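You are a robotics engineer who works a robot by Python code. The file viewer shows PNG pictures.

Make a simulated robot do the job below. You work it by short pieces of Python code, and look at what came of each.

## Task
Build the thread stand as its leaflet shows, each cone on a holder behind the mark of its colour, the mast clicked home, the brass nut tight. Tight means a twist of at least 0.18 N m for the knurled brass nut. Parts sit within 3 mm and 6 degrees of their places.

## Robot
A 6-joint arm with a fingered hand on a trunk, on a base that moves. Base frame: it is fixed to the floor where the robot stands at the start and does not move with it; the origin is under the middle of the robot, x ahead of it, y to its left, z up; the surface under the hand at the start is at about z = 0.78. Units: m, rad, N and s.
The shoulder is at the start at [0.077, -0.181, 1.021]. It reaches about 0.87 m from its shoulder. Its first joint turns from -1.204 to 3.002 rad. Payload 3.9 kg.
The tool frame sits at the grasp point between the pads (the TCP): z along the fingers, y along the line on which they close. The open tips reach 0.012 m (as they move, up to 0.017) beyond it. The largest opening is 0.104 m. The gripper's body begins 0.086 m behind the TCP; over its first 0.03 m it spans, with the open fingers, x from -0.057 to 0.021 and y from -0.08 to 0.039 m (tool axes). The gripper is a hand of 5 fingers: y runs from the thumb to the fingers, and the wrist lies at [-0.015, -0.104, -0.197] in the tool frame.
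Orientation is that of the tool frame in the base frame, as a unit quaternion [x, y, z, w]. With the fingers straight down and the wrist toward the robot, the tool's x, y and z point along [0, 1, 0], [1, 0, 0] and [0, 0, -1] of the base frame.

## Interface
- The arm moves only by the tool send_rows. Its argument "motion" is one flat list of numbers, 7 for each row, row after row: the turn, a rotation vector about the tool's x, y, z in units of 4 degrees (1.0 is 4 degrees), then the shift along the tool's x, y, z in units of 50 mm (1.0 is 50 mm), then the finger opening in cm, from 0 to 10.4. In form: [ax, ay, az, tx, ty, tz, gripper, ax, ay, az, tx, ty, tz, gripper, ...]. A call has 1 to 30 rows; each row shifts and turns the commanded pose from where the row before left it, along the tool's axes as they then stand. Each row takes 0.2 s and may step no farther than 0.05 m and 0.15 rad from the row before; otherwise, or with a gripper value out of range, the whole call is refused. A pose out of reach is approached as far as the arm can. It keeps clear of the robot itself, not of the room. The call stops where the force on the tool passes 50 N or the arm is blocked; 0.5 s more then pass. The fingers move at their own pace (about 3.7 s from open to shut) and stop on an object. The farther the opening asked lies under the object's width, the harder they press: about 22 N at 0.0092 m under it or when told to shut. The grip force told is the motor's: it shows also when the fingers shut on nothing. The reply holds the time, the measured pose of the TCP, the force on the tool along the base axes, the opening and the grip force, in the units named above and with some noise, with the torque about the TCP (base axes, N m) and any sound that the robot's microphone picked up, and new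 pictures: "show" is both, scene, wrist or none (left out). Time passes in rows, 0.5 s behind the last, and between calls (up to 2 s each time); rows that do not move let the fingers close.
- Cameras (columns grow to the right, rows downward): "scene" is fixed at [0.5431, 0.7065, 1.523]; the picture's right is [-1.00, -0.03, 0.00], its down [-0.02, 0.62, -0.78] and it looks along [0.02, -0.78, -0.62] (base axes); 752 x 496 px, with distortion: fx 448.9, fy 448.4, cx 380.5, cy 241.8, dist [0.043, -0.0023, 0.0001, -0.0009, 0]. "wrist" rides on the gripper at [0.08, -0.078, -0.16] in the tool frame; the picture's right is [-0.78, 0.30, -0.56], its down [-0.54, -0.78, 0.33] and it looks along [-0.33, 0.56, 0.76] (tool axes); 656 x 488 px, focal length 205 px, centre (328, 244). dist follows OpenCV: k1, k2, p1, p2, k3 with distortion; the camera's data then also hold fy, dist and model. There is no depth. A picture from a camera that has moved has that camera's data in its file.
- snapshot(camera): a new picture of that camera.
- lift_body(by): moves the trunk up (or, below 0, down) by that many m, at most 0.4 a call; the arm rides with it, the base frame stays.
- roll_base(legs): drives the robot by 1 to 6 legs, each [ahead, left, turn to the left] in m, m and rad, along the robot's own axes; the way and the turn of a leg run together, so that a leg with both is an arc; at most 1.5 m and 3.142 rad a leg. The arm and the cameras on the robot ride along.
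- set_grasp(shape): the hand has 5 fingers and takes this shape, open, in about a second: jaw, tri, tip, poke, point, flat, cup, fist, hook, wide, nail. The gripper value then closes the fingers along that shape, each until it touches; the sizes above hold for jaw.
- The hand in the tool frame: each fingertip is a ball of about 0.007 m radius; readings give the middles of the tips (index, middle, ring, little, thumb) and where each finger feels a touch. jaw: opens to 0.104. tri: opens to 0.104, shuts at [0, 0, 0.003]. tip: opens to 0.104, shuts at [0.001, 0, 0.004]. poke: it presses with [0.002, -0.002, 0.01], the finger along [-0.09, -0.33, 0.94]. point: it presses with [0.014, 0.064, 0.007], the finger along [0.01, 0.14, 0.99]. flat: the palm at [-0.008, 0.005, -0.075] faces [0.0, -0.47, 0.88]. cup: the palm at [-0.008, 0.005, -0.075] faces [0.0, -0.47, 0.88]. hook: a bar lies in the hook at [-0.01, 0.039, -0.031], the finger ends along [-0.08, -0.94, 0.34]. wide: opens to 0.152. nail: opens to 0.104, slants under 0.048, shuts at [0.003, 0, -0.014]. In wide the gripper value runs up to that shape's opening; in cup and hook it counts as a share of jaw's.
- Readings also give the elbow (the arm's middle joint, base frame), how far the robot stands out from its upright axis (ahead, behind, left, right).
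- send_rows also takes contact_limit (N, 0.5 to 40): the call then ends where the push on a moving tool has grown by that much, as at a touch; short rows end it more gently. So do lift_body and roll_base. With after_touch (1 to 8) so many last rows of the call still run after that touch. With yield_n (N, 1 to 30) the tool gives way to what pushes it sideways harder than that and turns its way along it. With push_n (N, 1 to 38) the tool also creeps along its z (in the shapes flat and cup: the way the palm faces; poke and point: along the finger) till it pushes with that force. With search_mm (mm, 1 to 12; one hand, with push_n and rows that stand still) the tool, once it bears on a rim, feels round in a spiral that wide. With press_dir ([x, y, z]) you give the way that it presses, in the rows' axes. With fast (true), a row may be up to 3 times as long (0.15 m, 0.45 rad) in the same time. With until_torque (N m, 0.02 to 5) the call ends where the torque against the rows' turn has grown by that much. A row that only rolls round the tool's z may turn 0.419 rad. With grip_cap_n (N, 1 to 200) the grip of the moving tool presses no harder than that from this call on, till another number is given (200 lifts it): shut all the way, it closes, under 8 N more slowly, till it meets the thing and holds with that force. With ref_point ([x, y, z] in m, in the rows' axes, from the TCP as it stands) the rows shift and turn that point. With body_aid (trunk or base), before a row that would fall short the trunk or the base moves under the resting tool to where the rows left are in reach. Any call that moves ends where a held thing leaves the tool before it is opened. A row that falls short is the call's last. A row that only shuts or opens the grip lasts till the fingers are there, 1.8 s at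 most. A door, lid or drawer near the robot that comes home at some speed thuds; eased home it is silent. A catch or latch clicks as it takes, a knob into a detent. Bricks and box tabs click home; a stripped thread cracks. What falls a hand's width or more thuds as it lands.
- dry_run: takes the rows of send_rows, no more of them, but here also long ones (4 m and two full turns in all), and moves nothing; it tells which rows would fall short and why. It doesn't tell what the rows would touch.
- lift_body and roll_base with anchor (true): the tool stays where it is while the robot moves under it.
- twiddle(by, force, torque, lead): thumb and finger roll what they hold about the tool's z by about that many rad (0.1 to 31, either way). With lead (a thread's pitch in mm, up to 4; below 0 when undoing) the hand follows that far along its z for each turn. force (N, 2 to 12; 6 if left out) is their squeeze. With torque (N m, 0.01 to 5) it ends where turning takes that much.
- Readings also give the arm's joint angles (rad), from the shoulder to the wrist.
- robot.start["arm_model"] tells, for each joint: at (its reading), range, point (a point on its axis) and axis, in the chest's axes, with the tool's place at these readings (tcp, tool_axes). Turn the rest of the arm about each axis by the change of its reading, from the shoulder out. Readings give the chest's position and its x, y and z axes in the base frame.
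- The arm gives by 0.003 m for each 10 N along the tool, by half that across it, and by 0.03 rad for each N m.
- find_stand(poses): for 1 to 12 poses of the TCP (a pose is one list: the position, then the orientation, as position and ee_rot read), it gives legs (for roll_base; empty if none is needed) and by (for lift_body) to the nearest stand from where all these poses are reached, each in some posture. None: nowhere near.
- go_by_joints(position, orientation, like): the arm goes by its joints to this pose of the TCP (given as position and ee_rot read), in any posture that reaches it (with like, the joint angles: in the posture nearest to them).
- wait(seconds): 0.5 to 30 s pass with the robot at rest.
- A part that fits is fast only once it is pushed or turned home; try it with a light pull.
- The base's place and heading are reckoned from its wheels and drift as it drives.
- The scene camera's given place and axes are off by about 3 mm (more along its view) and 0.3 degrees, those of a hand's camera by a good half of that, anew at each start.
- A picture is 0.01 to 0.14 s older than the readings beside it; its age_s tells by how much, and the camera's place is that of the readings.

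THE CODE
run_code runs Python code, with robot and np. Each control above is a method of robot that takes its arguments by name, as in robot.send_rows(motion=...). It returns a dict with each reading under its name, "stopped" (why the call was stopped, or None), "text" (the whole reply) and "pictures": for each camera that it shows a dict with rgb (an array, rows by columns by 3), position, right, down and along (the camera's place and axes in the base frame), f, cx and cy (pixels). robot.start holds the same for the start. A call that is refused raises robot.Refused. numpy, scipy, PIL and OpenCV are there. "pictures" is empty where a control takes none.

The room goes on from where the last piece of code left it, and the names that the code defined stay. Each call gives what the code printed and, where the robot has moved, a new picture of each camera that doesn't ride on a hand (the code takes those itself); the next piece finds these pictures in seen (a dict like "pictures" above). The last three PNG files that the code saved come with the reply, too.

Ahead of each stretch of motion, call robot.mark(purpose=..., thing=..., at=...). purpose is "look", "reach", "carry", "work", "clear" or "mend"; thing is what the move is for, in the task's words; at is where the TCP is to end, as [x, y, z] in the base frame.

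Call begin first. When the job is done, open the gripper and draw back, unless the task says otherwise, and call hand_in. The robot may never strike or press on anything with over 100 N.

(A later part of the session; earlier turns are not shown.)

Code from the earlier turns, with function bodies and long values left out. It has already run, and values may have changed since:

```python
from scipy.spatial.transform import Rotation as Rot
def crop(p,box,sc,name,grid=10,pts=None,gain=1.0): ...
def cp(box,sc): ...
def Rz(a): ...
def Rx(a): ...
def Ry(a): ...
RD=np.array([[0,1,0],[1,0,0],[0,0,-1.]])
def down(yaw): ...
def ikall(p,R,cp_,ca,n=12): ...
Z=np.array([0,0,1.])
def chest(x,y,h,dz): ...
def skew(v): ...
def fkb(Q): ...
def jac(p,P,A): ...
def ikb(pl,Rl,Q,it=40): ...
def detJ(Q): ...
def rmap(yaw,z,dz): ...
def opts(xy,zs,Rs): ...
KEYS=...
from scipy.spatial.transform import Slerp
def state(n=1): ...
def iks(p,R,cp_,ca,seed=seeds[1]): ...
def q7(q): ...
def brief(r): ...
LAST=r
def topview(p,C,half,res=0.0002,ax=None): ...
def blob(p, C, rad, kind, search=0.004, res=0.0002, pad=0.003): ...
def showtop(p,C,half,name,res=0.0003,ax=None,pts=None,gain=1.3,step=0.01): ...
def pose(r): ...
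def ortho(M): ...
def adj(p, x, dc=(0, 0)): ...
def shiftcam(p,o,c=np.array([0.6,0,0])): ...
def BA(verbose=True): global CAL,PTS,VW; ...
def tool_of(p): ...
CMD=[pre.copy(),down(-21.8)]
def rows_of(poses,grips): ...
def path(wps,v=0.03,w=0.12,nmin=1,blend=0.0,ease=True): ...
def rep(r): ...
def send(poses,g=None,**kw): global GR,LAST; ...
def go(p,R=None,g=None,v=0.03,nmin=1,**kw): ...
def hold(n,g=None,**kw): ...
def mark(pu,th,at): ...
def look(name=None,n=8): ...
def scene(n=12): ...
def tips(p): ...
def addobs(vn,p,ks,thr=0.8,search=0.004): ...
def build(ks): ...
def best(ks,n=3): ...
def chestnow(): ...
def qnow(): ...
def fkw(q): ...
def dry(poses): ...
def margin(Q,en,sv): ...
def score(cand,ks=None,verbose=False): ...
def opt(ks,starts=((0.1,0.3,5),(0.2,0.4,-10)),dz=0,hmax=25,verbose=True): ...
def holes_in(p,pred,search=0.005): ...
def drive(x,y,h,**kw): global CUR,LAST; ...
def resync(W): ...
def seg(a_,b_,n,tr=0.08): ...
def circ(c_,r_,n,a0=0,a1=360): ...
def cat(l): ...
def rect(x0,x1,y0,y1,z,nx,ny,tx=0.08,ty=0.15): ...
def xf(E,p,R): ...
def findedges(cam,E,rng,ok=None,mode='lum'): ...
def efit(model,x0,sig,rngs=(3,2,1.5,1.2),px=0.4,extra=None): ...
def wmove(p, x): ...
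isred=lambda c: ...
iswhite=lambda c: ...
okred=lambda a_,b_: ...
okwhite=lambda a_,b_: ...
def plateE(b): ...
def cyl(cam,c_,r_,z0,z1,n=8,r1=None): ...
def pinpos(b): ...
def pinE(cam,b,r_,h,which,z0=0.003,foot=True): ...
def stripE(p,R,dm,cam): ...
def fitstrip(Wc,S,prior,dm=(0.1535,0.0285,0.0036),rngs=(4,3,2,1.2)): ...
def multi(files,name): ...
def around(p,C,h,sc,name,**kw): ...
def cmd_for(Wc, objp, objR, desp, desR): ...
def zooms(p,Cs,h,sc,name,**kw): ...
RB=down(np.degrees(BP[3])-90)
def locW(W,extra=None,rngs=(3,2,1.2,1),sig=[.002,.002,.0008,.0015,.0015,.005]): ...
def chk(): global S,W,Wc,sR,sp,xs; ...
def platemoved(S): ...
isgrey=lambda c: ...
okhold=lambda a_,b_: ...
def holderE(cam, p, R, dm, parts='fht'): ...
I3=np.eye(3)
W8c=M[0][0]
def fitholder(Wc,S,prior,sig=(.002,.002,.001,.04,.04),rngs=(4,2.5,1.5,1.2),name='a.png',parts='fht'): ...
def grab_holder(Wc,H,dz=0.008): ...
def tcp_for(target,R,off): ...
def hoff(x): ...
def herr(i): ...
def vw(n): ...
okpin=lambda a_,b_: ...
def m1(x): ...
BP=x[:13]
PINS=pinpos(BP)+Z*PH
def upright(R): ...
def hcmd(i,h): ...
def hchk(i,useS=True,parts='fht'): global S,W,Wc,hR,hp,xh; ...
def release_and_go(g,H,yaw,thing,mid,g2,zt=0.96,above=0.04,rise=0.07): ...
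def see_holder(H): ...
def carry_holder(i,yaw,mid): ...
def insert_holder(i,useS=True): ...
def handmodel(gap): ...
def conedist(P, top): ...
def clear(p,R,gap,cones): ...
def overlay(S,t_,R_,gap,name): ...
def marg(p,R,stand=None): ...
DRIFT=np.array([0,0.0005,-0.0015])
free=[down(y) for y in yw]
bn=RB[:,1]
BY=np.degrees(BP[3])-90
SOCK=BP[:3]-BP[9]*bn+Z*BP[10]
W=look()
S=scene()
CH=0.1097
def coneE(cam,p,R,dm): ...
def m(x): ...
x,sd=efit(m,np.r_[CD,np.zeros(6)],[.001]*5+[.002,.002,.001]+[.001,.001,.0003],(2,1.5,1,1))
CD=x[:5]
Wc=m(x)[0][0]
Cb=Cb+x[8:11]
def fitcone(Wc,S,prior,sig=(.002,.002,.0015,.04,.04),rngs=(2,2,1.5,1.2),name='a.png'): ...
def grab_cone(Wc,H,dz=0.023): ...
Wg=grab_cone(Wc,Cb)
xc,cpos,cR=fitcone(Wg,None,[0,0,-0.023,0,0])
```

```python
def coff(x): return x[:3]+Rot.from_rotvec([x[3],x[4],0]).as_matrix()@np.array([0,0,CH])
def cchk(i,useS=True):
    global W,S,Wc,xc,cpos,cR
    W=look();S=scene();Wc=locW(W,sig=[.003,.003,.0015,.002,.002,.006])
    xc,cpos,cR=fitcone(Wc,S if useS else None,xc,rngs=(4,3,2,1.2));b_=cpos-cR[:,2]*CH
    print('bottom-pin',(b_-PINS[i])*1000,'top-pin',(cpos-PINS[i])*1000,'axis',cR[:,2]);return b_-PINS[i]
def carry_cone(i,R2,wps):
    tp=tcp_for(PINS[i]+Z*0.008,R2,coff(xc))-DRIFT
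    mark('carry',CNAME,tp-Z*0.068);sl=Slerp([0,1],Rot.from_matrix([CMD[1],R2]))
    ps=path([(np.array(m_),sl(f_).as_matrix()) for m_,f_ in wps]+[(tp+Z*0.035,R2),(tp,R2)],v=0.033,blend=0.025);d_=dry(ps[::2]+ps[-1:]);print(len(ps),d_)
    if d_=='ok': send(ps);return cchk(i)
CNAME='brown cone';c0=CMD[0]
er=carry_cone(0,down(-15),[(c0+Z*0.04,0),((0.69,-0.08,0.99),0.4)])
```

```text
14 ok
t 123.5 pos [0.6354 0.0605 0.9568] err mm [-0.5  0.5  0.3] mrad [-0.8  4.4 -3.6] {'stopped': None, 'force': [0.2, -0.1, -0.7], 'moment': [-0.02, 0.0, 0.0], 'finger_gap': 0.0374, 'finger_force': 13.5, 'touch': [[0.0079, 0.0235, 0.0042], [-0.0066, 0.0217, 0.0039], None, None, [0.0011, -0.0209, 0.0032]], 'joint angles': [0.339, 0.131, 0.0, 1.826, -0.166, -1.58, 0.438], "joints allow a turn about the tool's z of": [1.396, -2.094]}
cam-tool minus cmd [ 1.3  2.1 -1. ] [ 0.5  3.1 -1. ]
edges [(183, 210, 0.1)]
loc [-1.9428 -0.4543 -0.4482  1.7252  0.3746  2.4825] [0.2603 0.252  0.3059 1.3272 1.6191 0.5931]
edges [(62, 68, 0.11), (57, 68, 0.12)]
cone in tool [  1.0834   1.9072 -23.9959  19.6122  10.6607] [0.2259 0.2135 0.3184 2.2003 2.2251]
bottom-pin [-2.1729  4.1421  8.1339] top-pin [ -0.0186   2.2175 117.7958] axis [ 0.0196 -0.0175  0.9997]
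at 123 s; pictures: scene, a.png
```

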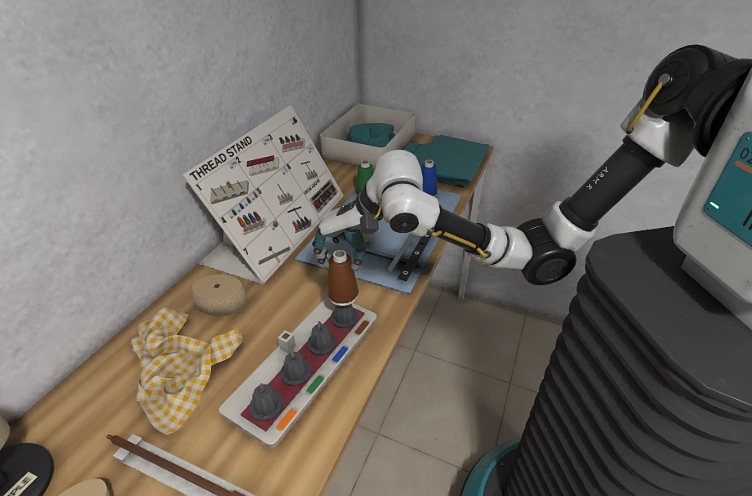

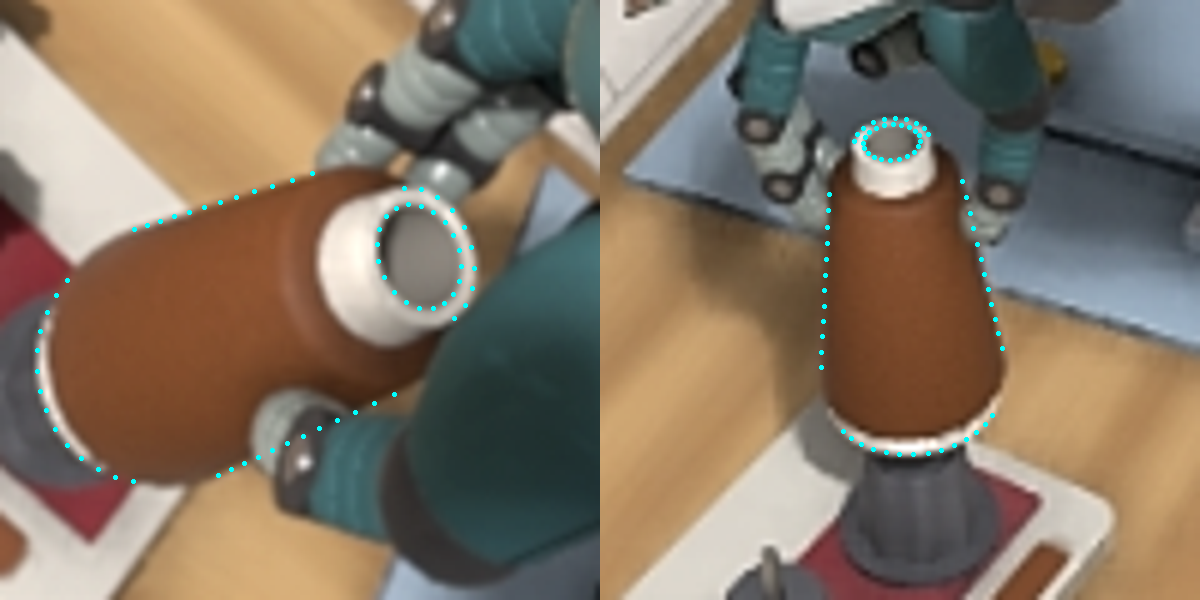

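```python
def seat_cone(i):
    tp,tR=cmd_for(Wc,cpos-cR[:,2]*CH,cR,PINS[i],upright(cR))
    send([(tp-Z*k,tR) for k in (0,0.012,0.026,0.038,0.046)])
    return send([(tp-Z*k,tR) for k in (0.050,0.054,0.057,0.059,0.061,0.063)],contact_limit=4)
r=seat_cone(0);er=cchk(0)
```

```text
t 125.1 pos [0.6351 0.0578 0.901 ] err mm [-1.3  0.4 -1.4] mrad [-2.2 -0.6 -4.8] {'stopped': None, 'force': [-0.8, -0.8, 0.2], 'moment': [0.02, 0.01, 0.01], 'finger_gap': 0.0374, 'finger_force': 14.3, 'touch': [[0.0085, 0.0232, 0.0044], [-0.0073, 0.0217, 0.0036], None, None, [0.0011, -0.021, 0.0034]], 'joint angles': [0.253, 0.113, 0.0, 1.737, -0.209, -1.388, 0.471], "joints allow a turn about the tool's z of": [1.571, -2.269]}
t 127.0 pos [0.6368 0.0578 0.889 ] err mm [0. 0. 0.] mrad [0. 0. 0.] {'stopped': "stopped in row 6: the force on the tool changed by as much as was asked; the commanded pose now lies on the row's line, as far along as the tool got", 'force': [-0.5, 0.1, 1.2], 'moment': [0.02, 0.02, 0.0], 'finger_gap': 0.0374, 'finger_force': 14.1, 'touch': [[0.008, 0.0234, 0.0039], [-0.0077, 0.0207, 0.0037], None, None, [0.0011, -0.0218, 0.0031]], 'joint angles': [0.243, 0.113, 0.0, 1.709, -0.211, -1.351, 0.48], "joints allow a turn about the tool's z of": [1.745, -2.443], 'stopped in row 6': "the force on the tool changed by as much as was asked; the commanded pose now lies on the row's line, as far along as the tool got"}
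cam-tool minus cmd [-0.6  1.5 -1.1] [ 1.6 -1.5  1.9]
edges [(191, 210, 0.1)]
loc [-0.1378 -0.4772  0.6868  1.5855  0.378   4.84  ] [0.1395 0.1399 0.2311 1.0763 1.4046 0.515 ]
edges [(63, 68, 0.13), (49, 68, 0.17)]
cone in tool [  0.848    2.1732 -24.0772   9.8632  -2.0439] [0.2584 0.2505 0.39   2.4336 2.5873]
bottom-pin [  1.66    -2.1731 -58.1909] top-pin [ 0.4181 -0.4211 51.4881] axis [-0.0113  0.016   0.9998]
at 127 s; pictures: scene, a.png
```

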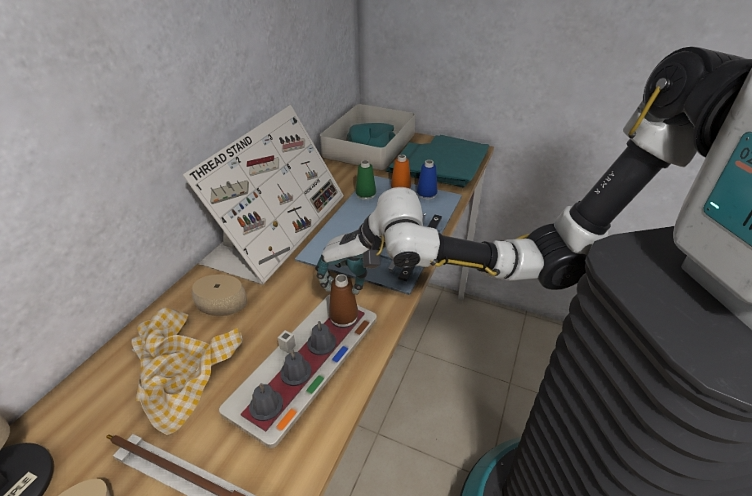

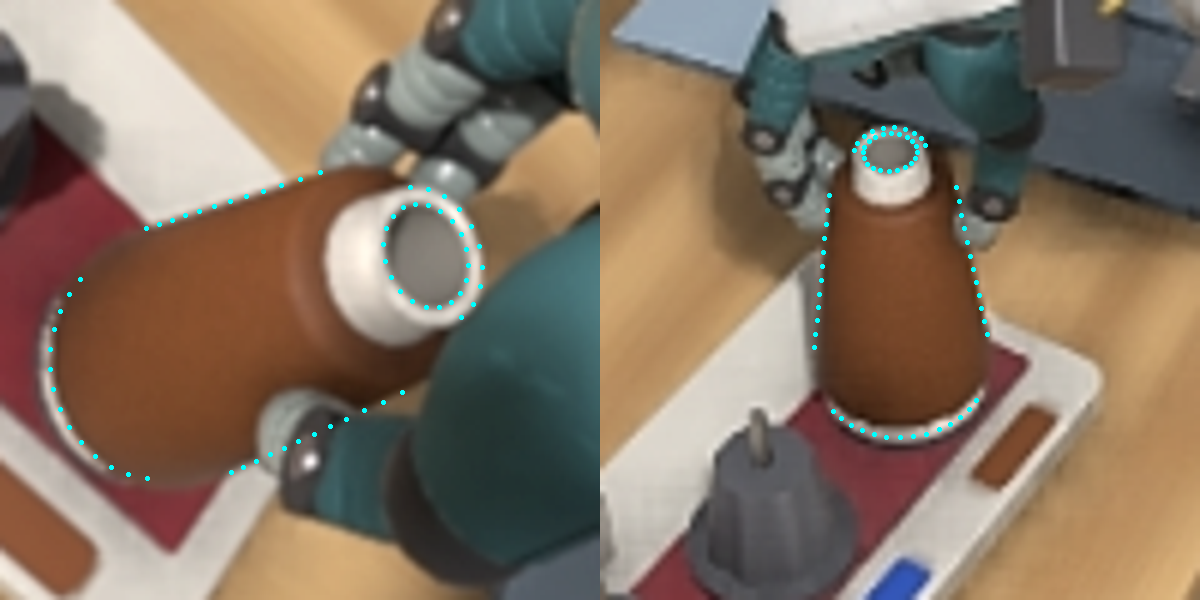

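```python
def coneE(cam,p,R,dm):
    c_=(cam['position']-p)@R;a_=np.degrees(np.arctan2(c_[1],c_[0]));rho=np.hypot(*c_[:2]);k=(dm[3]-dm[2])/0.075
    ph=np.degrees(np.arccos(np.clip((dm[2]-k*(c_[2]+0.02))/rho,-1,1)))
    l=[circ((0,0,0),dm[0],20),circ((0,0,0),dm[1],10,a_+100,a_+260)]
    for s in(1,-1):
        u=Rz(a_+s*ph)[:,0];l.append(seg(u*dm[2]-Z*0.02,u*dm[3]-Z*0.095,20,0))
    return xf(cat(l),p,R)
er=cchk(0)
```

```text
cam-tool minus cmd [-0.6  1.5 -1.1] [ 1.6 -1.5  1.9]
edges [(191, 210, 0.1)]
loc [-0.1459 -0.4795  0.6863  1.6141  0.3282  4.8366] [0.1391 0.1394 0.2319 1.0759 1.403  0.5141]
edges [(64, 70, 0.09), (51, 70, 0.11)]
cone in tool [  0.7722   2.268  -23.9665  17.2383   5.0894] [0.241  0.2361 0.3578 5.1695 5.6125]
bottom-pin [  1.1501  -1.3083 -58.3151] top-pin [ 0.4833 -0.5235 51.3801] axis [-0.0061  0.0072  1.    ]
at 127 s; pictures: a.png
```

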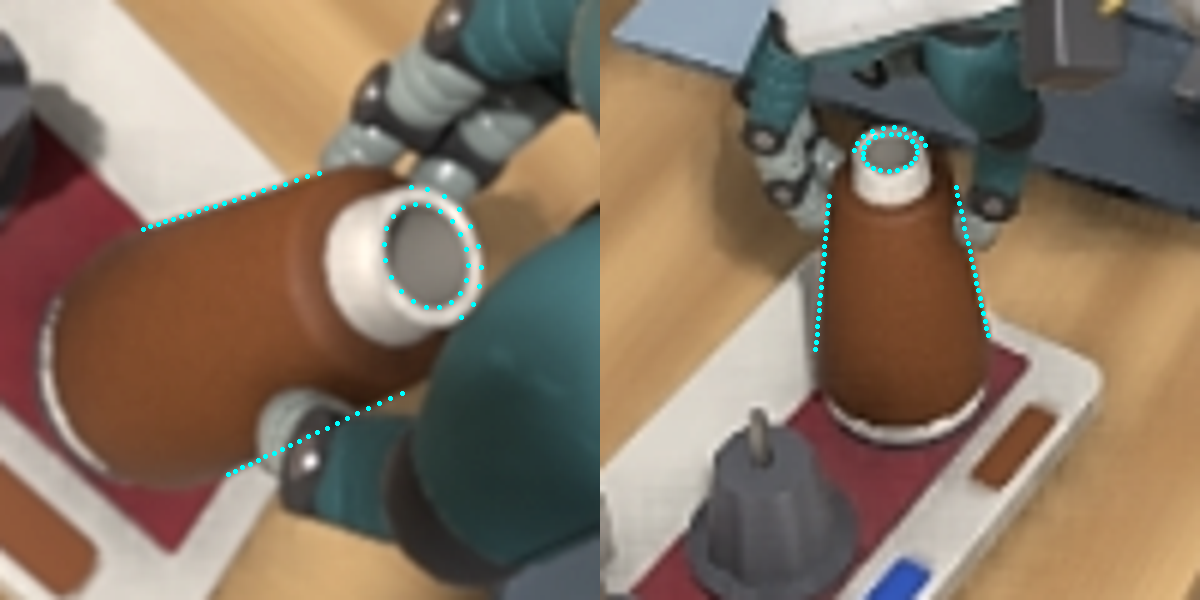

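```python
def see_cone(H):
    W=look()
    def m(x): W_=wmove(W,np.r_[x,0,0,0]);return [(W_,coneE(W_,H,I3,CD),None,'rgb')]
    X,uv,sc=blob(W,H,0.009,'dark',0.008,pad=0.002);x0=np.r_[(H-X)[:2],0];print(sc,x0*1000)
    x,sd=efit(m,x0,[.003,.003,.001],(1.5,1.5,1.2));print('loc',x*1000,sd*1000);M=m(x)[0]
    crop(M[0],(200,180,450,420),4,'b.png',pts=np.r_[M[1][0],tips(M[0])],gain=1.5,grid=0);return M[0]
R2=down(-78)@Rx(-6);print(clear(PTS['orange']-Z*0.023,R2,0.058,[PTS['blue'],PTS['green']]))
r=release_and_go(5.8,PTS['orange']+[-0.004,0,0.002],R2,('brown cone','orange cone'),[((0.615,-0.02),0.15),((0.55,-0.33),0.8)],5.8,zt=0.965,above=0.03,rise=0.06)
Wc=see_cone(PTS['orange'])
```

```text
[0.03841755036092386, 0.08307747201733501]
t 129.1 pos [0.6365 0.0579 0.8889] err mm [-0.3  0.1 -0.1] mrad [-1.6 -1.2 -0. ] {'stopped': None, 'force': [0.2, -0.5, -1.1], 'mean force': [0.06, -0.31, 0.16], 'moment': [0.01, 0.01, -0.01], 'finger_gap': 0.0582, 'finger_force': 0.1, 'joint angles': [0.243, 0.112, 0.0, 1.703, -0.213, -1.346, 0.482], "joints allow a turn about the tool's z of": [1.745, -2.443]}
24 row 8, 9, 10, 11, 12, 13 (row 8: the arm can't take that pose from this posture; short by 0.056 m and 0.122 rad; another posture of the arm reaches the last pose; with body_aid the robot looks for a place from which the rows are in reach)
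cam-tool minus cmd [ 1.2  1.3 -0.7] [ 0.3 -0.7  3.2]
0.46582228 [ 8.  -7.6  0. ]
edges [(8, 70, 0.43)]
loc [ 6.9045 -6.9073 -0.2446] [0.6262 2.5281 0.6262]
at 129 s; pictures: scene, b.png
```

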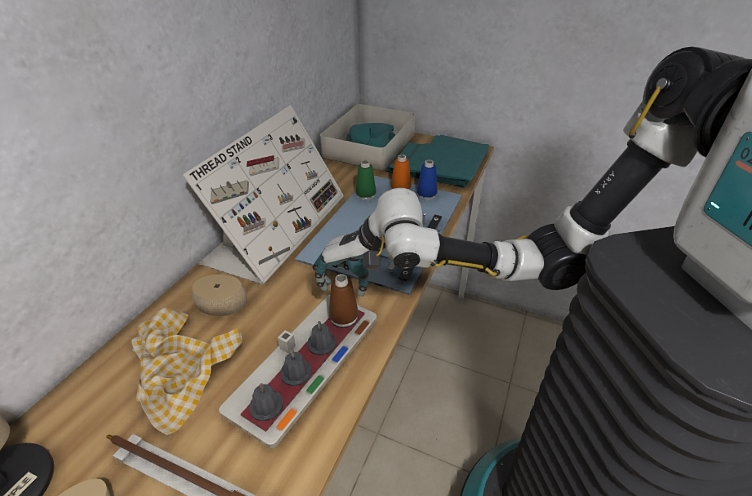

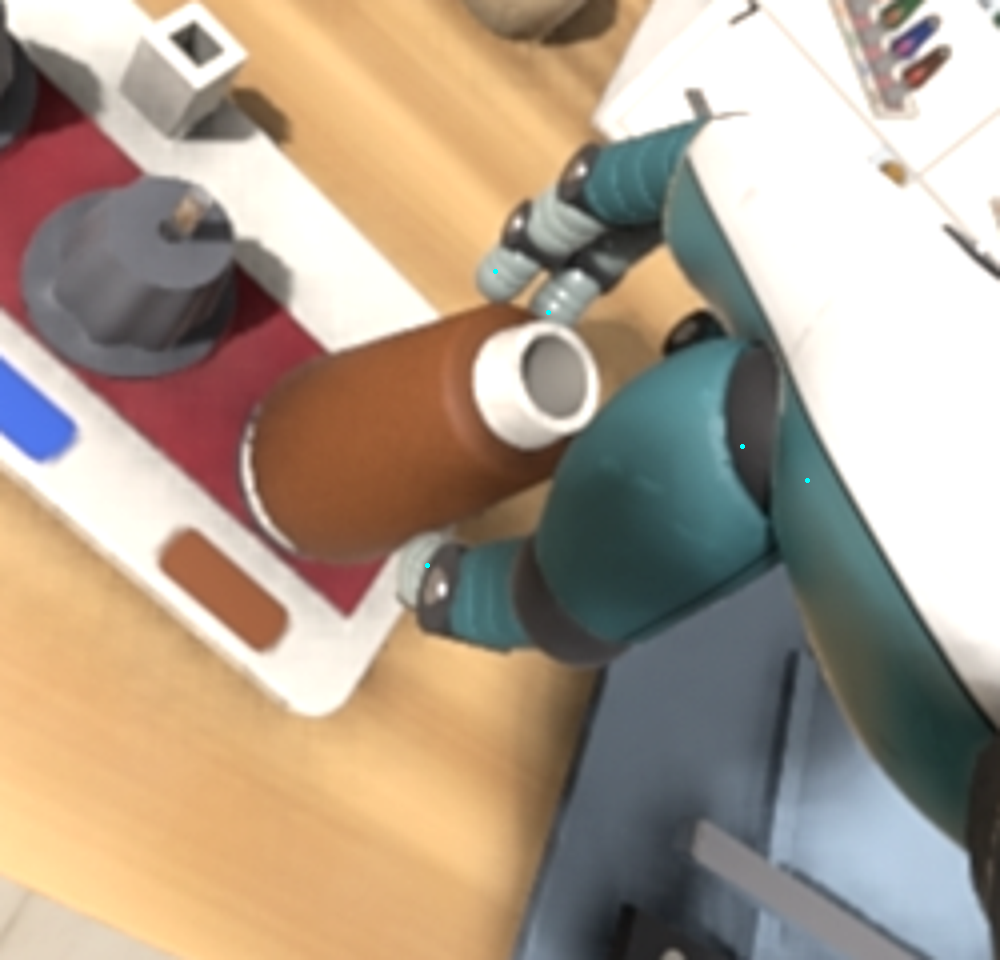

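```python
def pmarg(ps,stand=None,q=None):
    cp_,ca=chestnow() if stand is None else chest(*stand);q=qnow() if q is None else q;out=[];dq=0
    for p,R in ps:
        q2,en,sv=iks(p,R,cp_,ca,q);dq=max(dq,np.abs(q2-q).max());q=q2;out.append(margin(q[None],np.array([en]),np.array([sv]))[0])
    return (np.array(out)*100).astype(int),round(dq,2),q
c0=CMD[0].copy();H=PTS['orange']+[-0.004,0,0.002];sl=Slerp([0,1],Rot.from_matrix([CMD[1],R2]))
for mx,zt in((0.55,0.965),(0.59,0.95),(0.62,0.95)):
    ps=path([(c0+Z*0.055,CMD[1]),((0.635,-0.02,0.955),sl(.15).as_matrix()),((mx,-0.3,zt),sl(.9).as_matrix()),(H+Z*0.05,R2),(H+Z*0.028,R2)],v=0.033,blend=0.025)
    print(pmarg(ps),dry(ps)[:90])
```

```text
(array([ 52,  54,  50,  48,  47,  46,  45,  44,  42,  38,  34,  29,  24,  18,  11, -30, -46, -34, -43, -44, -47, -39, -30,  13,   4]), np.float64(0.49), array([-1.1105,  1.7485,  1.1429,  1.0023, -0.5577,  2.0471])) row 16, 17, 18, 19, 20, 21, 22 (row 16: the arm can't take that pose from this posture; sh
(array([52, 54, 50, 48, 47, 46, 46, 46, 45, 43, 40, 38, 35, 34, 32, 29, 25, 20, 16, 12,  9,  7,  8, 12, 17]), np.float64(0.11), array([-0.1754,  1.2011,  1.0551,  0.5368, -0.9912,  1.4535])) ok
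(array([52, 54, 50, 48, 47, 46, 46, 47, 47, 45, 43, 42, 41, 40, 38, 35, 31, 27, 23, 19, 15, 12, 11, 13, 17]), np.float64(0.1), array([-0.1754,  1.2011,  1.0551,  0.5368, -0.9912,  1.4535])) ok
at 129 s; pictures: scene
```

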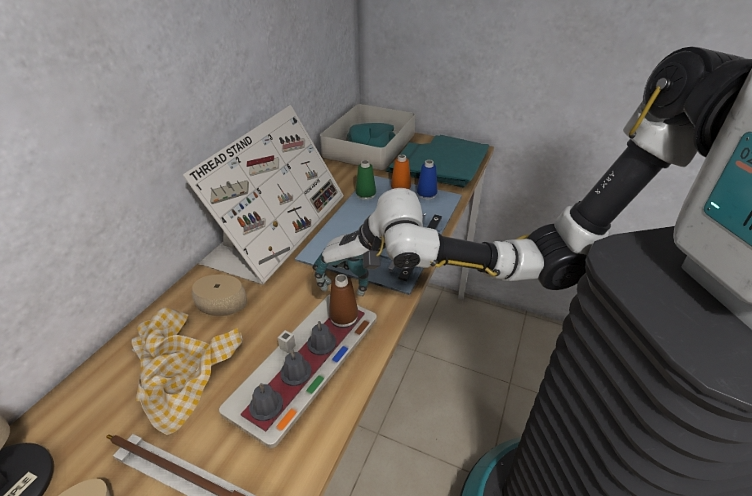

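```python
R2=down(-84)@Rx(-4);sl=Slerp([0,1],Rot.from_matrix([CMD[1],R2]))
ps=path([(c0+Z*0.055,CMD[1]),((0.635,-0.02,0.955),sl(.15).as_matrix()),((0.61,-0.3,0.945),sl(.9).as_matrix()),(H+Z*0.042,R2),(H+Z*0.026,R2)],v=0.031,blend=0.02)
pm=pmarg(ps+[(H-Z*0.025,R2)]);d_=dry(ps);print(pm,d_)
if d_=='ok' and pm[0].min()>10:
    mark('reach','orange cone',H-Z*0.025);send(ps);Wc=see_cone(PTS['orange'])
```

```text
(array([52, 55, 51, 48, 47, 46, 45, 45, 44, 44, 44, 43, 42, 41, 40, 38, 36, 33, 30, 27, 24, 22, 20, 18, 17, 17, 19, 19]), np.float64(0.24), array([ 0.2084,  0.9766,  0.7157,  0.2908, -0.9735,  1.3069])) ok
t 135.7 pos [ 0.5105 -0.4889  0.9205] err mm [ 4.1  0.8 -2.5] mrad [3.6 2.2 9.3] {'stopped': None, 'force': [-1.1, 0.6, -0.5], 'moment': [0.01, 0.03, -0.01], 'finger_gap': 0.0582, 'finger_force': 0.1, 'joint angles': [-0.024, 1.145, 0.0, 0.997, 0.487, -1.103, 1.422], "joints allow a turn about the tool's z of": [0.349, -0.524]}
cam-tool minus cmd [ 4.1 -0.5 -3.4] [ 2.4  1.3 10.6]
0.9858465 [3.2 0.2 0. ]
edges [(69, 70, 0.2)]
loc [ 2.4904 -0.4167 -1.7373] [0.273  0.3586 0.6117]
at 136 s; pictures: scene, b.png
```

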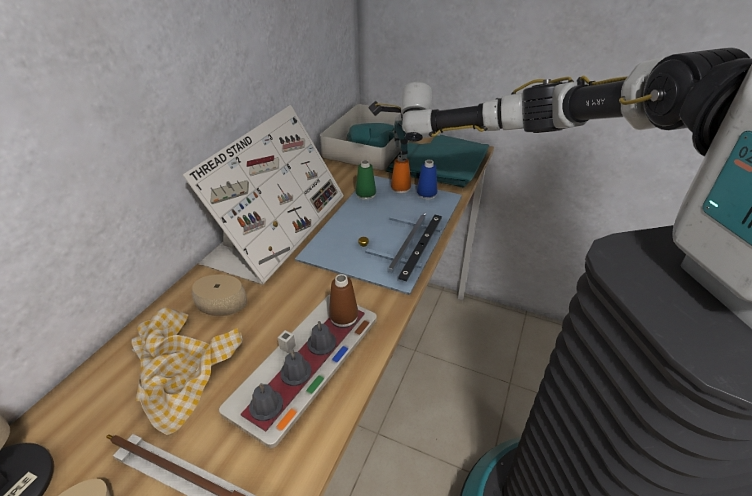

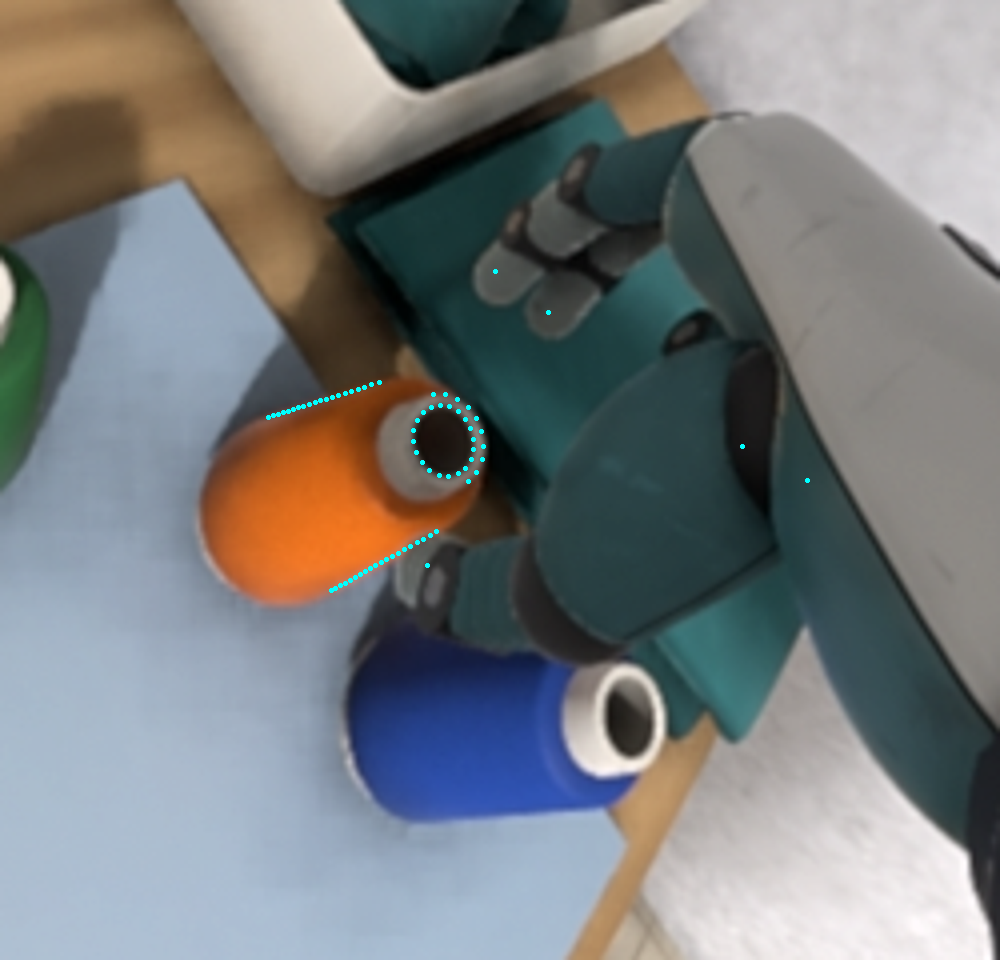

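```python
Wg=grab_cone(Wc,PTS['orange'])
xc,cpos,cR=fitcone(Wg,None,[0.0005,0.003,-0.023,0.07,0],rngs=(3,2,1.5,1.2),name='b.png')
def carry_cone(i,R2,wps):
    tp=tcp_for(PINS[i]+Z*0.008,R2,coff(xc))-DRIFT
    mark('carry',CNAME,tp-Z*0.068);sl=Slerp([0,1],Rot.from_matrix([CMD[1],R2]))
    ps=path([(np.array(m_),sl(f_).as_matrix()) for m_,f_ in wps]+[(tp+Z*0.035,R2),(tp,R2)],v=0.033,blend=0.025);d_=dry(ps[::2]+ps[-1:]);pm=pmarg(ps);print(len(ps),d_,pm)
    if d_=='ok' and pm[0].min()>8: send(ps);return cchk(i)
CNAME='orange cone';c0=CMD[0];DRIFT=np.array([-0.002,0,0.001])
if 0.034<LAST['finger_gap']<0.044: er=carry_cone(3,down(25)@Rx(-4),[(c0+Z*0.035,0),((0.54,-0.39,0.92),0.02),((0.61,-0.25,0.96),0.15),((0.655,-0.04,1.035),0.5),((0.695,0.12,1.035),0.8)])
```

```text
t 137.1 pos [ 0.5056 -0.4881  0.8743] err mm [ 1.8  0.2 -2.9] mrad [3.5 4.2 9.3] {'stopped': None, 'force': [-0.2, 0.4, 1.0], 'moment': [0.02, 0.01, -0.03], 'finger_gap': 0.0582, 'finger_force': 0.0, 'joint angles': [0.11, 1.012, 0.0, 0.829, 0.34, -1.016, 1.36], "joints allow a turn about the tool's z of": [0.349, -0.698]}
t 138.7 pos [ 0.5054 -0.4882  0.8747] err mm [ 1.6  0.1 -2.5] mrad [3.6 2.2 9.3] {'stopped': None, 'force': [0.7, -0.8, 0.4], 'mean force': [-0.3, -0.03, 0.22], 'moment': [0.04, 0.02, 0.02], 'finger_gap': 0.0361, 'finger_force': 13.9, 'touch': [[0.008, 0.0207, 0.0042], [-0.0076, 0.0201, 0.004], None, None, [0.0008, -0.0234, 0.0037]], 'joint angles': [0.108, 1.014, 0.0, 0.831, 0.34, -1.016, 1.36], "joints allow a turn about the tool's z of": [0.349, -0.698]}
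[[0.0081, 0.0254, 0.0039], [-0.0086, 0.0241, 0.0047], [-0.0249, -0.0069, -0.0616], [-0.0359, -0.0087, -0.0684], [-0.0001, -0.0265, 0.0029]]
cam-tool minus cmd [ 2.6  0.3 -4.4] [ 2.3  2.  11.1]
edges [(63, 70, 0.1)]
cone in tool [  1.1824   1.4422 -23.5305  76.3213  12.5844] [ 0.344   0.3508  0.5719 11.4354  9.7531]
34 ok (array([21, 21, 21, 21, 22, 23, 25, 26, 27, 30, 33, 36, 37, 38, 37, 35, 33, 32, 31, 31, 33, 35, 37, 39, 42, 46, 48, 44, 40, 37, 35, 34, 33, 32]), np.float64(0.11), array([ 0.778 , -0.1271,  1.1166,  0.0098, -1.1811, -0.1541]))
t 147.4 pos [0.7582 0.2672 0.9541] err mm [-1.6  0.5 -0.2] mrad [ 3.4 -0.5  1.9] {'stopped': None, 'force': [0.2, 0.7, 0.0], 'moment': [0.01, -0.02, 0.0], 'finger_gap': 0.0356, 'finger_force': 13.6, 'touch': [[0.0075, 0.0214, 0.0037], [-0.0065, 0.0188, 0.004], None, None, [0.0009, -0.0228, 0.0036]], 'joint angles': [0.763, -0.127, 0.0, 1.152, 0.01, -1.196, -0.154], "joints allow a turn about the tool's z of": [1.396, -0.873]}
cam-tool minus cmd [ 0.2  0.8 -0.4] [ 6.6 -1.7  1. ]
edges [(142, 210, 0.1)]
loc [-3.2441  0.5915 -1.3706 -1.0932  0.4763  3.2159] [0.3073 0.262  0.3257 1.7113 1.8761 0.9121]
edges [(66, 70, 0.1), (60, 70, 0.11)]
cone in tool [  1.0539   1.4525 -22.6577  61.3429 -15.5118] [0.1644 0.1273 0.2208 2.4854 3.4714]
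bottom-pin [ 1.9424 -0.2882  4.3174] top-pin [  0.2464   0.2511 114.003 ] axis [-0.0155  0.0049  0.9999]
at 147 s; pictures: scene, b.png, a.png
```

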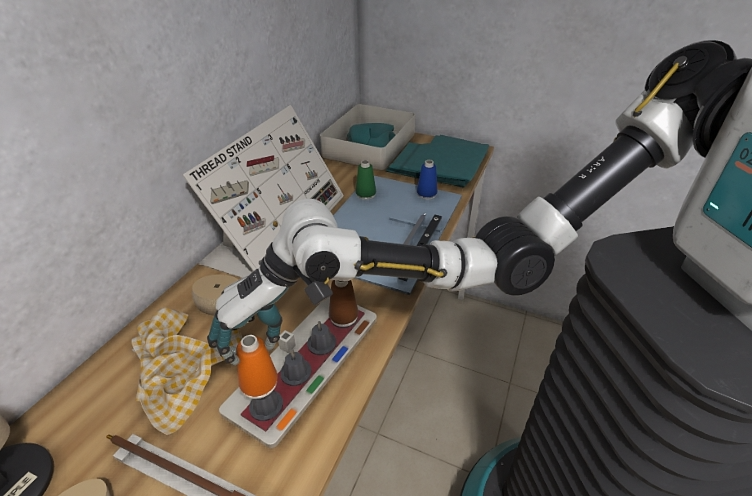

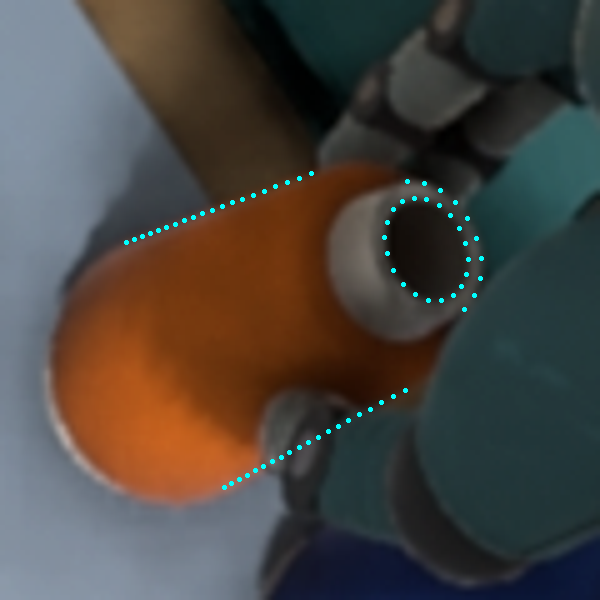

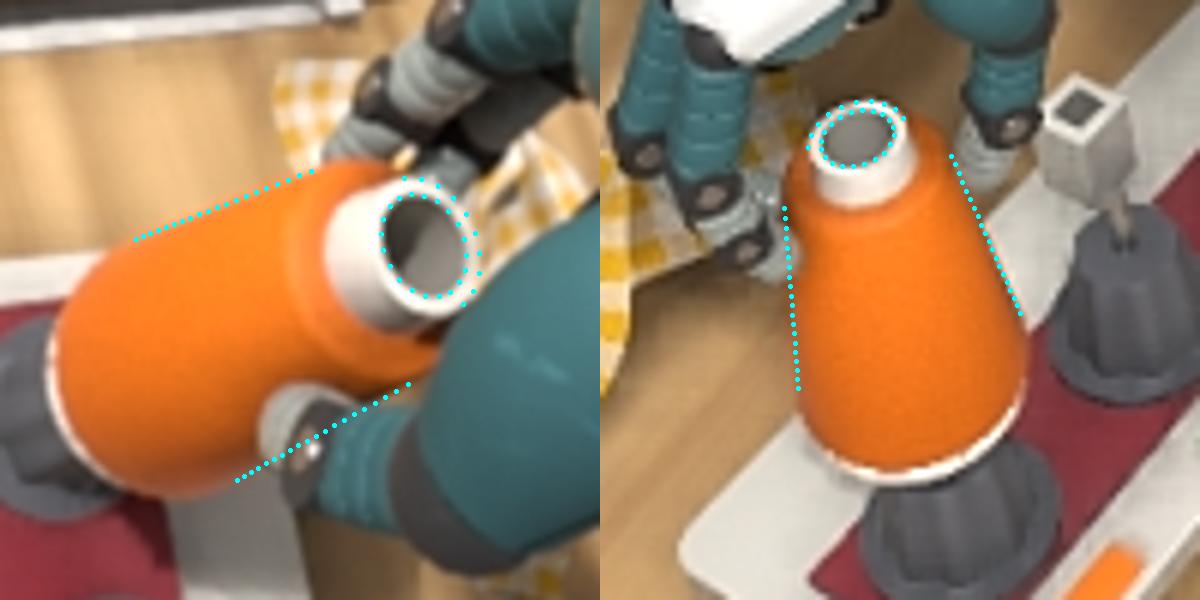

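```python
r=seat_cone(3);er=cchk(3)
for k in('green','blue'):
    out=[]
    for y_ in range(-150,40,10):
        for tx in(-14,-10,-5,0,5,10):
            for ty in(-10,0,10):
                R=down(y_)@Rx(tx)@Ry(ty);out.append((min(marg(PTS[k]-Z*0.024,R),marg(PTS[k]+Z*0.04,R)),y_,tx,ty))
    print(k,sorted(out,reverse=True)[:6],[o for o in sorted(out,reverse=True) if o[3]==0][:4])
```

```text
t 148.9 pos [0.7589 0.2688 0.9035] err mm [-0.3  2.2 -0.5] mrad [ 1.5 -3.6  3.3] {'stopped': None, 'force': [-0.4, 0.0, -0.6], 'moment': [-0.01, 0.02, -0.02], 'finger_gap': 0.0356, 'finger_force': 13.0, 'touch': [[0.0074, 0.0212, 0.0041], [-0.007, 0.0188, 0.0043], None, None, [0.0009, -0.0232, 0.0043]], 'joint angles': [0.74, -0.119, 0.0, 1.028, 0.026, -1.063, -0.164], "joints allow a turn about the tool's z of": [1.222, -0.698]}
t 150.7 pos [0.7582 0.2684 0.8912] err mm [0. 0. 0.] mrad [0. 0. 0.] {'stopped': "stopped in row 6: the force on the tool changed by as much as was asked; the commanded pose now lies on the row's line, as far along as the tool got", 'force': [-1.2, -0.2, 1.1], 'moment': [0.02, 0.0, 0.01], 'finger_gap': 0.0354, 'finger_force': 13.5, 'touch': [[0.0086, 0.0212, 0.0039], [-0.0089, 0.0181, 0.0043], None, None, [0.001, -0.0227, 0.0039]], 'joint angles': [0.742, -0.117, 0.0, 0.99, 0.03, -1.025, -0.168], "joints allow a turn about the tool's z of": [1.222, -0.698], 'stopped in row 6': "the force on the tool changed by as much as was asked; the commanded pose now lies on the row's line, as far along as the tool got"}
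cam-tool minus cmd [ 1.1  0.5 -0.2] [-0.8  1.2  1.9]
edges [(128, 210, 0.1)]
loc [-2.8376  0.1941 -1.4204 -0.4826 -0.1616  2.7697] [0.1953 0.1767 0.2474 1.6955 1.7397 0.9706]
edges [(64, 70, 0.11), (67, 70, 0.1)]
cone in tool [  0.6254   1.5814 -22.8048  59.6297 -15.4728] [0.167  0.1337 0.2318 2.5345 3.4095]
bottom-pin [  0.9489   0.4492 -58.5262] top-pin [ 0.6246  0.9457 51.1722] axis [-0.003   0.0045  1.    ]
green [(0.19, -60, -14, 10), (0.19, -70, -14, 10), (0.17, -40, -14, -10), (0.17, -50, -14, 0), (0.15, -30, -14, -10), (0.14, -50, -14, 10)] [(0.17, -50, -14, 0), (0.13, -40, -14, 0), (0.13, -60, -14, 0), (0.07, -50, -10, 0)]
blue [(0.2, -110, -14, -10), (0.19, -140, -10, 10), (0.18, -110, -10, -10), (0.18, -120, -14, 0), (0.18, -130, -14, 10), (0.17, -140, -14, 10)] [(0.18, -120, -14, 0), (0.16, -130, -5, 0), (0.16, -130, -10, 0), (0.15, -120, -10, 0)]
at 151 s; pictures: scene, a.png
```

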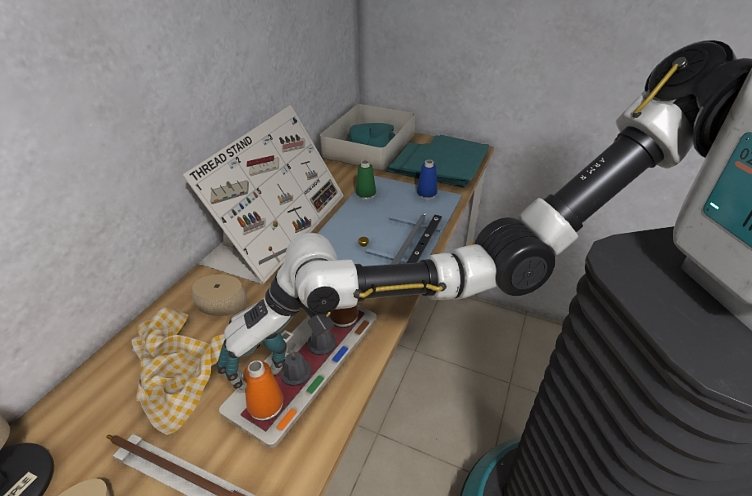

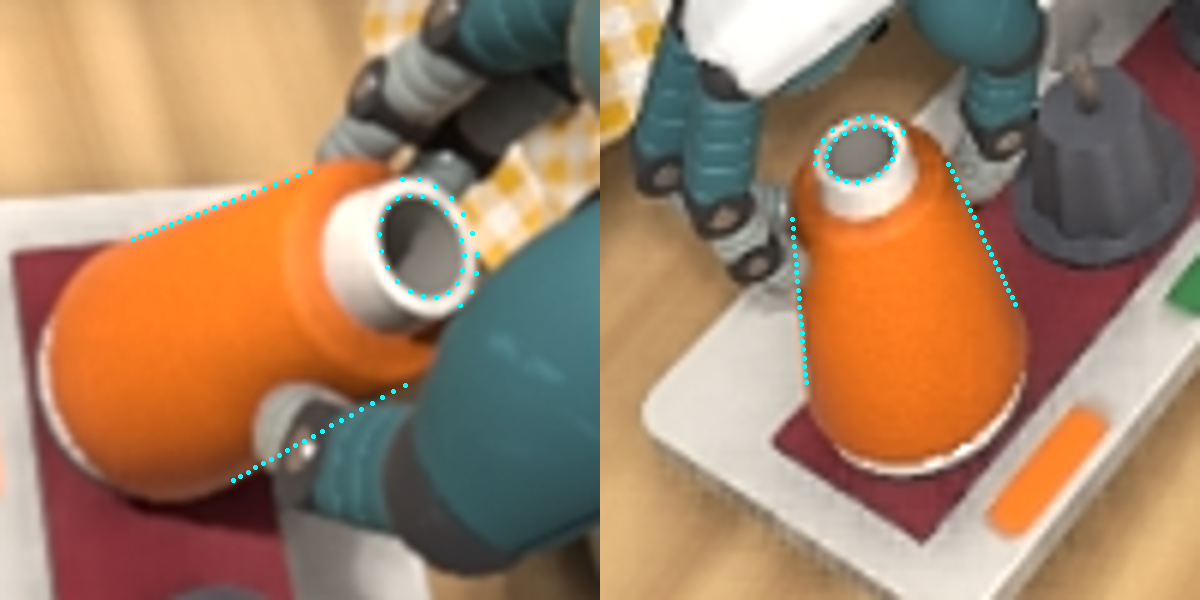

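```python
def rel_go(g,H,R2,thing,wps,above=0.028,rise=0.055):
    c0=CMD[0].copy();sl=Slerp([0,1],Rot.from_matrix([CMD[1],R2]))
    ps=path([(c0+Z*rise,CMD[1])]+[(np.array(m_),sl(f_).as_matrix()) for m_,f_ in wps]+[(H+Z*(above+0.02),R2),(H+Z*above,R2)],v=0.034,blend=0.02)
    pm=pmarg(ps+[(H-Z*0.027,R2)]);d_=dry(ps[::2]+ps[-1:]+[(H-Z*0.028,R2)]);print(pm,d_)
    if d_!='ok' or pm[0].min()<9: return False
    mark('clear',thing[0],c0+Z*rise);hold(1,g=g);mark('reach',thing[1],H-Z*0.025);send(ps);return True
R2=down(-50)@Rx(-14)
if rel_go(5.8,PTS['green']+[-0.004,0,0.003],R2,('orange cone','green cone'),[((0.735,0.2,0.965),0.1),((0.665,-0.05,0.97),0.5),((0.64,-0.3,0.955),0.95)]): Wc=see_cone(PTS['green'])
```

```text
(array([33, 33, 34, 37, 40, 44, 49, 55, 61, 60, 58, 56, 53, 50, 47, 45, 42, 40, 38, 37, 36, 35, 34, 32, 30, 29, 28, 27, 26, 26, 19]), np.float64(0.3), array([ 0.3801,  0.8719,  0.5851,  0.2194, -0.4944,  0.8061])) ok
t 152.3 pos [0.7579 0.2685 0.891 ] err mm [-0.3  0.1 -0.2] mrad [0. 0. 0.] {'stopped': None, 'force': [0.1, -0.1, 0.3], 'mean force': [0.04, -0.05, 0.2], 'moment': [0.0, -0.02, 0.01], 'finger_gap': 0.0591, 'finger_force': 0.0, 'joint angles': [0.74, -0.117, 0.0, 0.99, 0.03, -1.025, -0.168], "joints allow a turn about the tool's z of": [1.222, -0.698]}
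t 159.6 pos [ 0.6128 -0.4522  0.9251] err mm [-1.  -0.6 -0.9] mrad [-0.7  5.  -3.5] {'stopped': None, 'force': [0.6, 0.1, 0.9], 'moment': [0.0, -0.02, -0.01], 'finger_gap': 0.0591, 'finger_force': 0.0, 'joint angles': [0.147, 1.018, 0.0, 0.941, 0.325, -0.7, 0.956], "joints allow a turn about the tool's z of": [0.698, -0.349]}
cam-tool minus cmd [-0.6 -0.  -0.9] [0.6 5.4 1. ]
0.89366883 [2.2 1.  0. ]
edges [(66, 70, 0.1)]
loc [ 2.2136  0.8763 -0.7078] [0.0869 0.4912 0.5474]
at 160 s; pictures: scene, b.png
```

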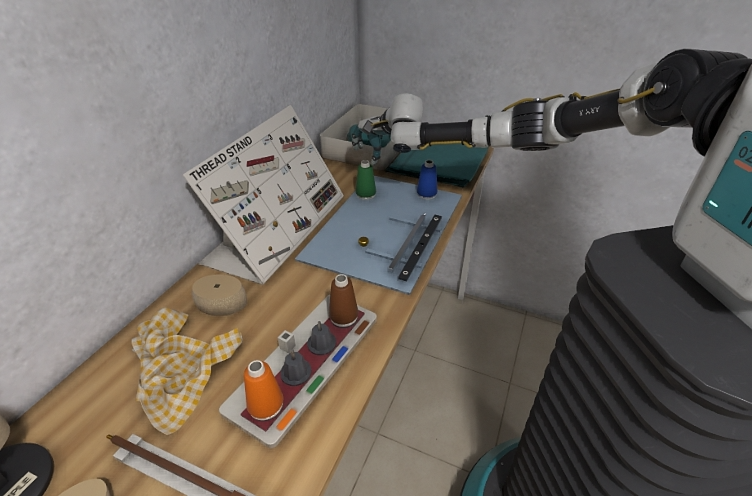

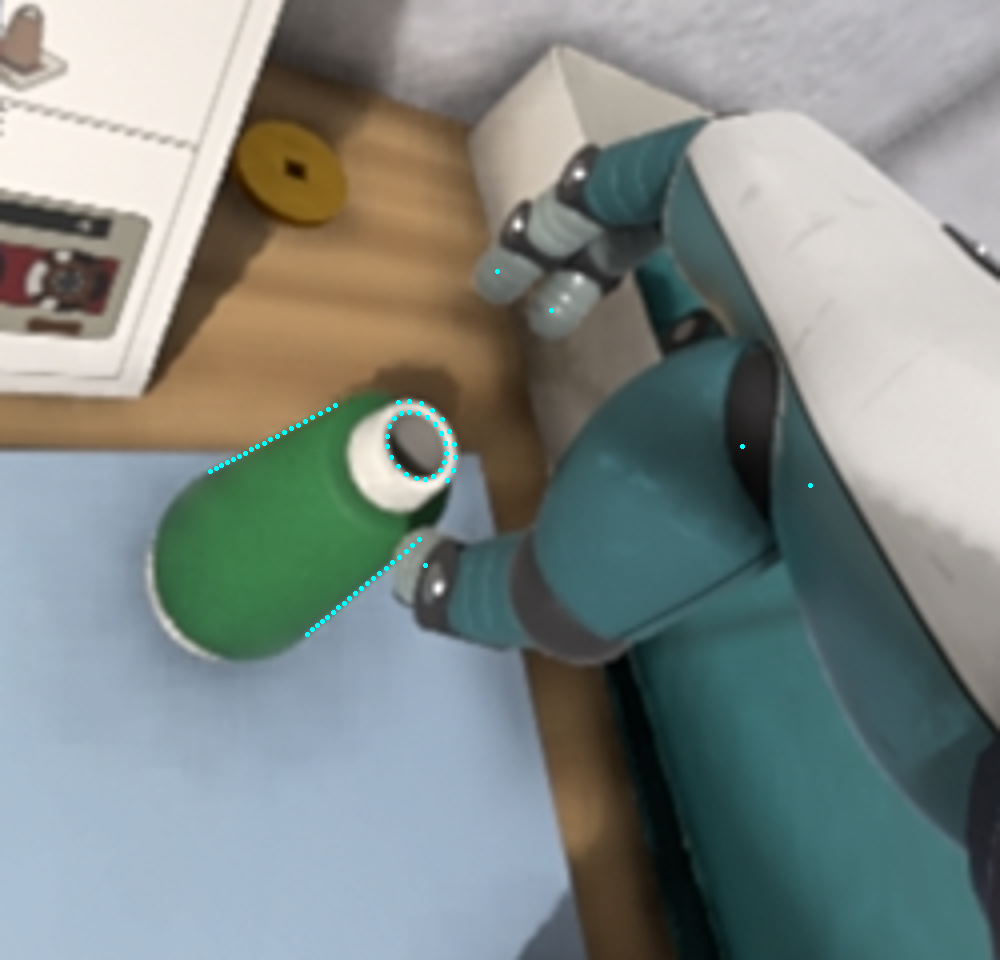

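```python
Wg=grab_cone(Wc,PTS['green'],0.026)
xc,cpos,cR=fitcone(Wg,None,[0.0005,0.008,-0.025,0.245,0],rngs=(3,2,1.5,1.2),name='b.png')
CNAME='green cone';c0=CMD[0];DRIFT=np.array([-0.002,0,-0.002])
if 0.034<LAST['finger_gap']<0.047: er=carry_cone(2,down(18)@Rx(-13.5),[(c0+Z*0.04,0),((0.635,-0.3,0.96),0.1),((0.66,-0.04,1.035),0.6),((0.69,0.12,1.035),0.9)])
```

```text
t 161.9 pos [ 0.6157 -0.4528  0.8684] err mm [ 0.3 -1.2 -2. ] mrad [0.7 6.3 2.8] {'stopped': None, 'force': [1.2, 0.0, 0.7], 'moment': [0.03, -0.01, 0.01], 'finger_gap': 0.0592, 'finger_force': 0.1, 'joint angles': [0.358, 0.874, 0.0, 0.628, 0.199, -0.525, 0.838], "joints allow a turn about the tool's z of": [0.349, -0.175]}
t 163.2 pos [ 0.6158 -0.4528  0.8687] err mm [ 0.4 -1.2 -1.7] mrad [-0.1  3.6  0.4] {'stopped': None, 'force': [0.4, 0.1, 0.2], 'mean force': [-0.16, -0.32, 0.01], 'moment': [-0.02, 0.0, 0.0], 'finger_gap': 0.04, 'finger_force': 14.3, 'touch': [[0.008, 0.0227, 0.0033], [-0.0069, 0.0224, 0.0032], None, None, [-0.0001, -0.023, 0.0039]], 'joint angles': [0.36, 0.876, 0.0, 0.63, 0.201, -0.525, 0.838], "joints allow a turn about the tool's z of": [0.349, -0.175]}
[[0.0087, 0.0268, 0.0042], [-0.0087, 0.026, 0.0039], [-0.0243, -0.007, -0.0617], [-0.0355, -0.0081, -0.0681], [-0.0005, -0.0275, 0.0029]]
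cam-tool minus cmd [ 1.4 -1.1 -2.3] [-0.3  5.8  2. ]
edges [(58, 70, 0.12)]
cone in tool [ -0.7907   9.3703 -25.1399 207.3933 -11.1689] [ 0.3548  0.404   0.5369 15.434  10.4321]
29 ok (array([24, 27, 29, 31, 32, 32, 31, 30, 30, 28, 27, 27, 29, 31, 33, 36, 38, 41, 45, 47, 50, 52, 54, 56, 47, 39, 34, 30, 29]), np.float64(0.12), array([ 0.4581, -0.0532,  1.5976,  0.0196, -1.1685, -0.0851]))
t 170.2 pos [0.7133 0.1976 0.9545] err mm [ 1.6 -1.4  0.3] mrad [ 2.5  3.6 -2.2] {'stopped': None, 'force': [0.9, 0.7, -1.4], 'moment': [0.0, 0.05, 0.02], 'finger_gap': 0.039, 'finger_force': 13.7, 'touch': [[0.0082, 0.022, 0.0032], [-0.0067, 0.0202, 0.0029], None, None, [0.0011, -0.0226, 0.0048]], 'joint angles': [0.457, -0.049, 0.0, 1.604, 0.021, -1.176, -0.08], "joints allow a turn about the tool's z of": [0.698, -1.92]}
cam-tool minus cmd [ 1.2 -0.6 -1.4] [0.9 2.9 0.8]
edges [(114, 210, 0.1)]
loc [-2.465   0.9386  0.1096  0.3444  0.148   1.3699] [0.2908 0.2727 0.3116 1.5833 1.8374 0.923 ]
edges [(64, 70, 0.14), (61, 70, 0.12)]
cone in tool [ -0.7821   7.9309 -26.2976 217.7141  15.8487] [0.1588 0.1352 0.2043 2.851  3.0881]
bottom-pin [-3.1151  2.3985  9.4361] top-pin [ -4.1099   0.0168 119.1057] axis [-0.0091 -0.0217  0.9997]
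at 170 s; pictures: scene, b.png, a.png
```

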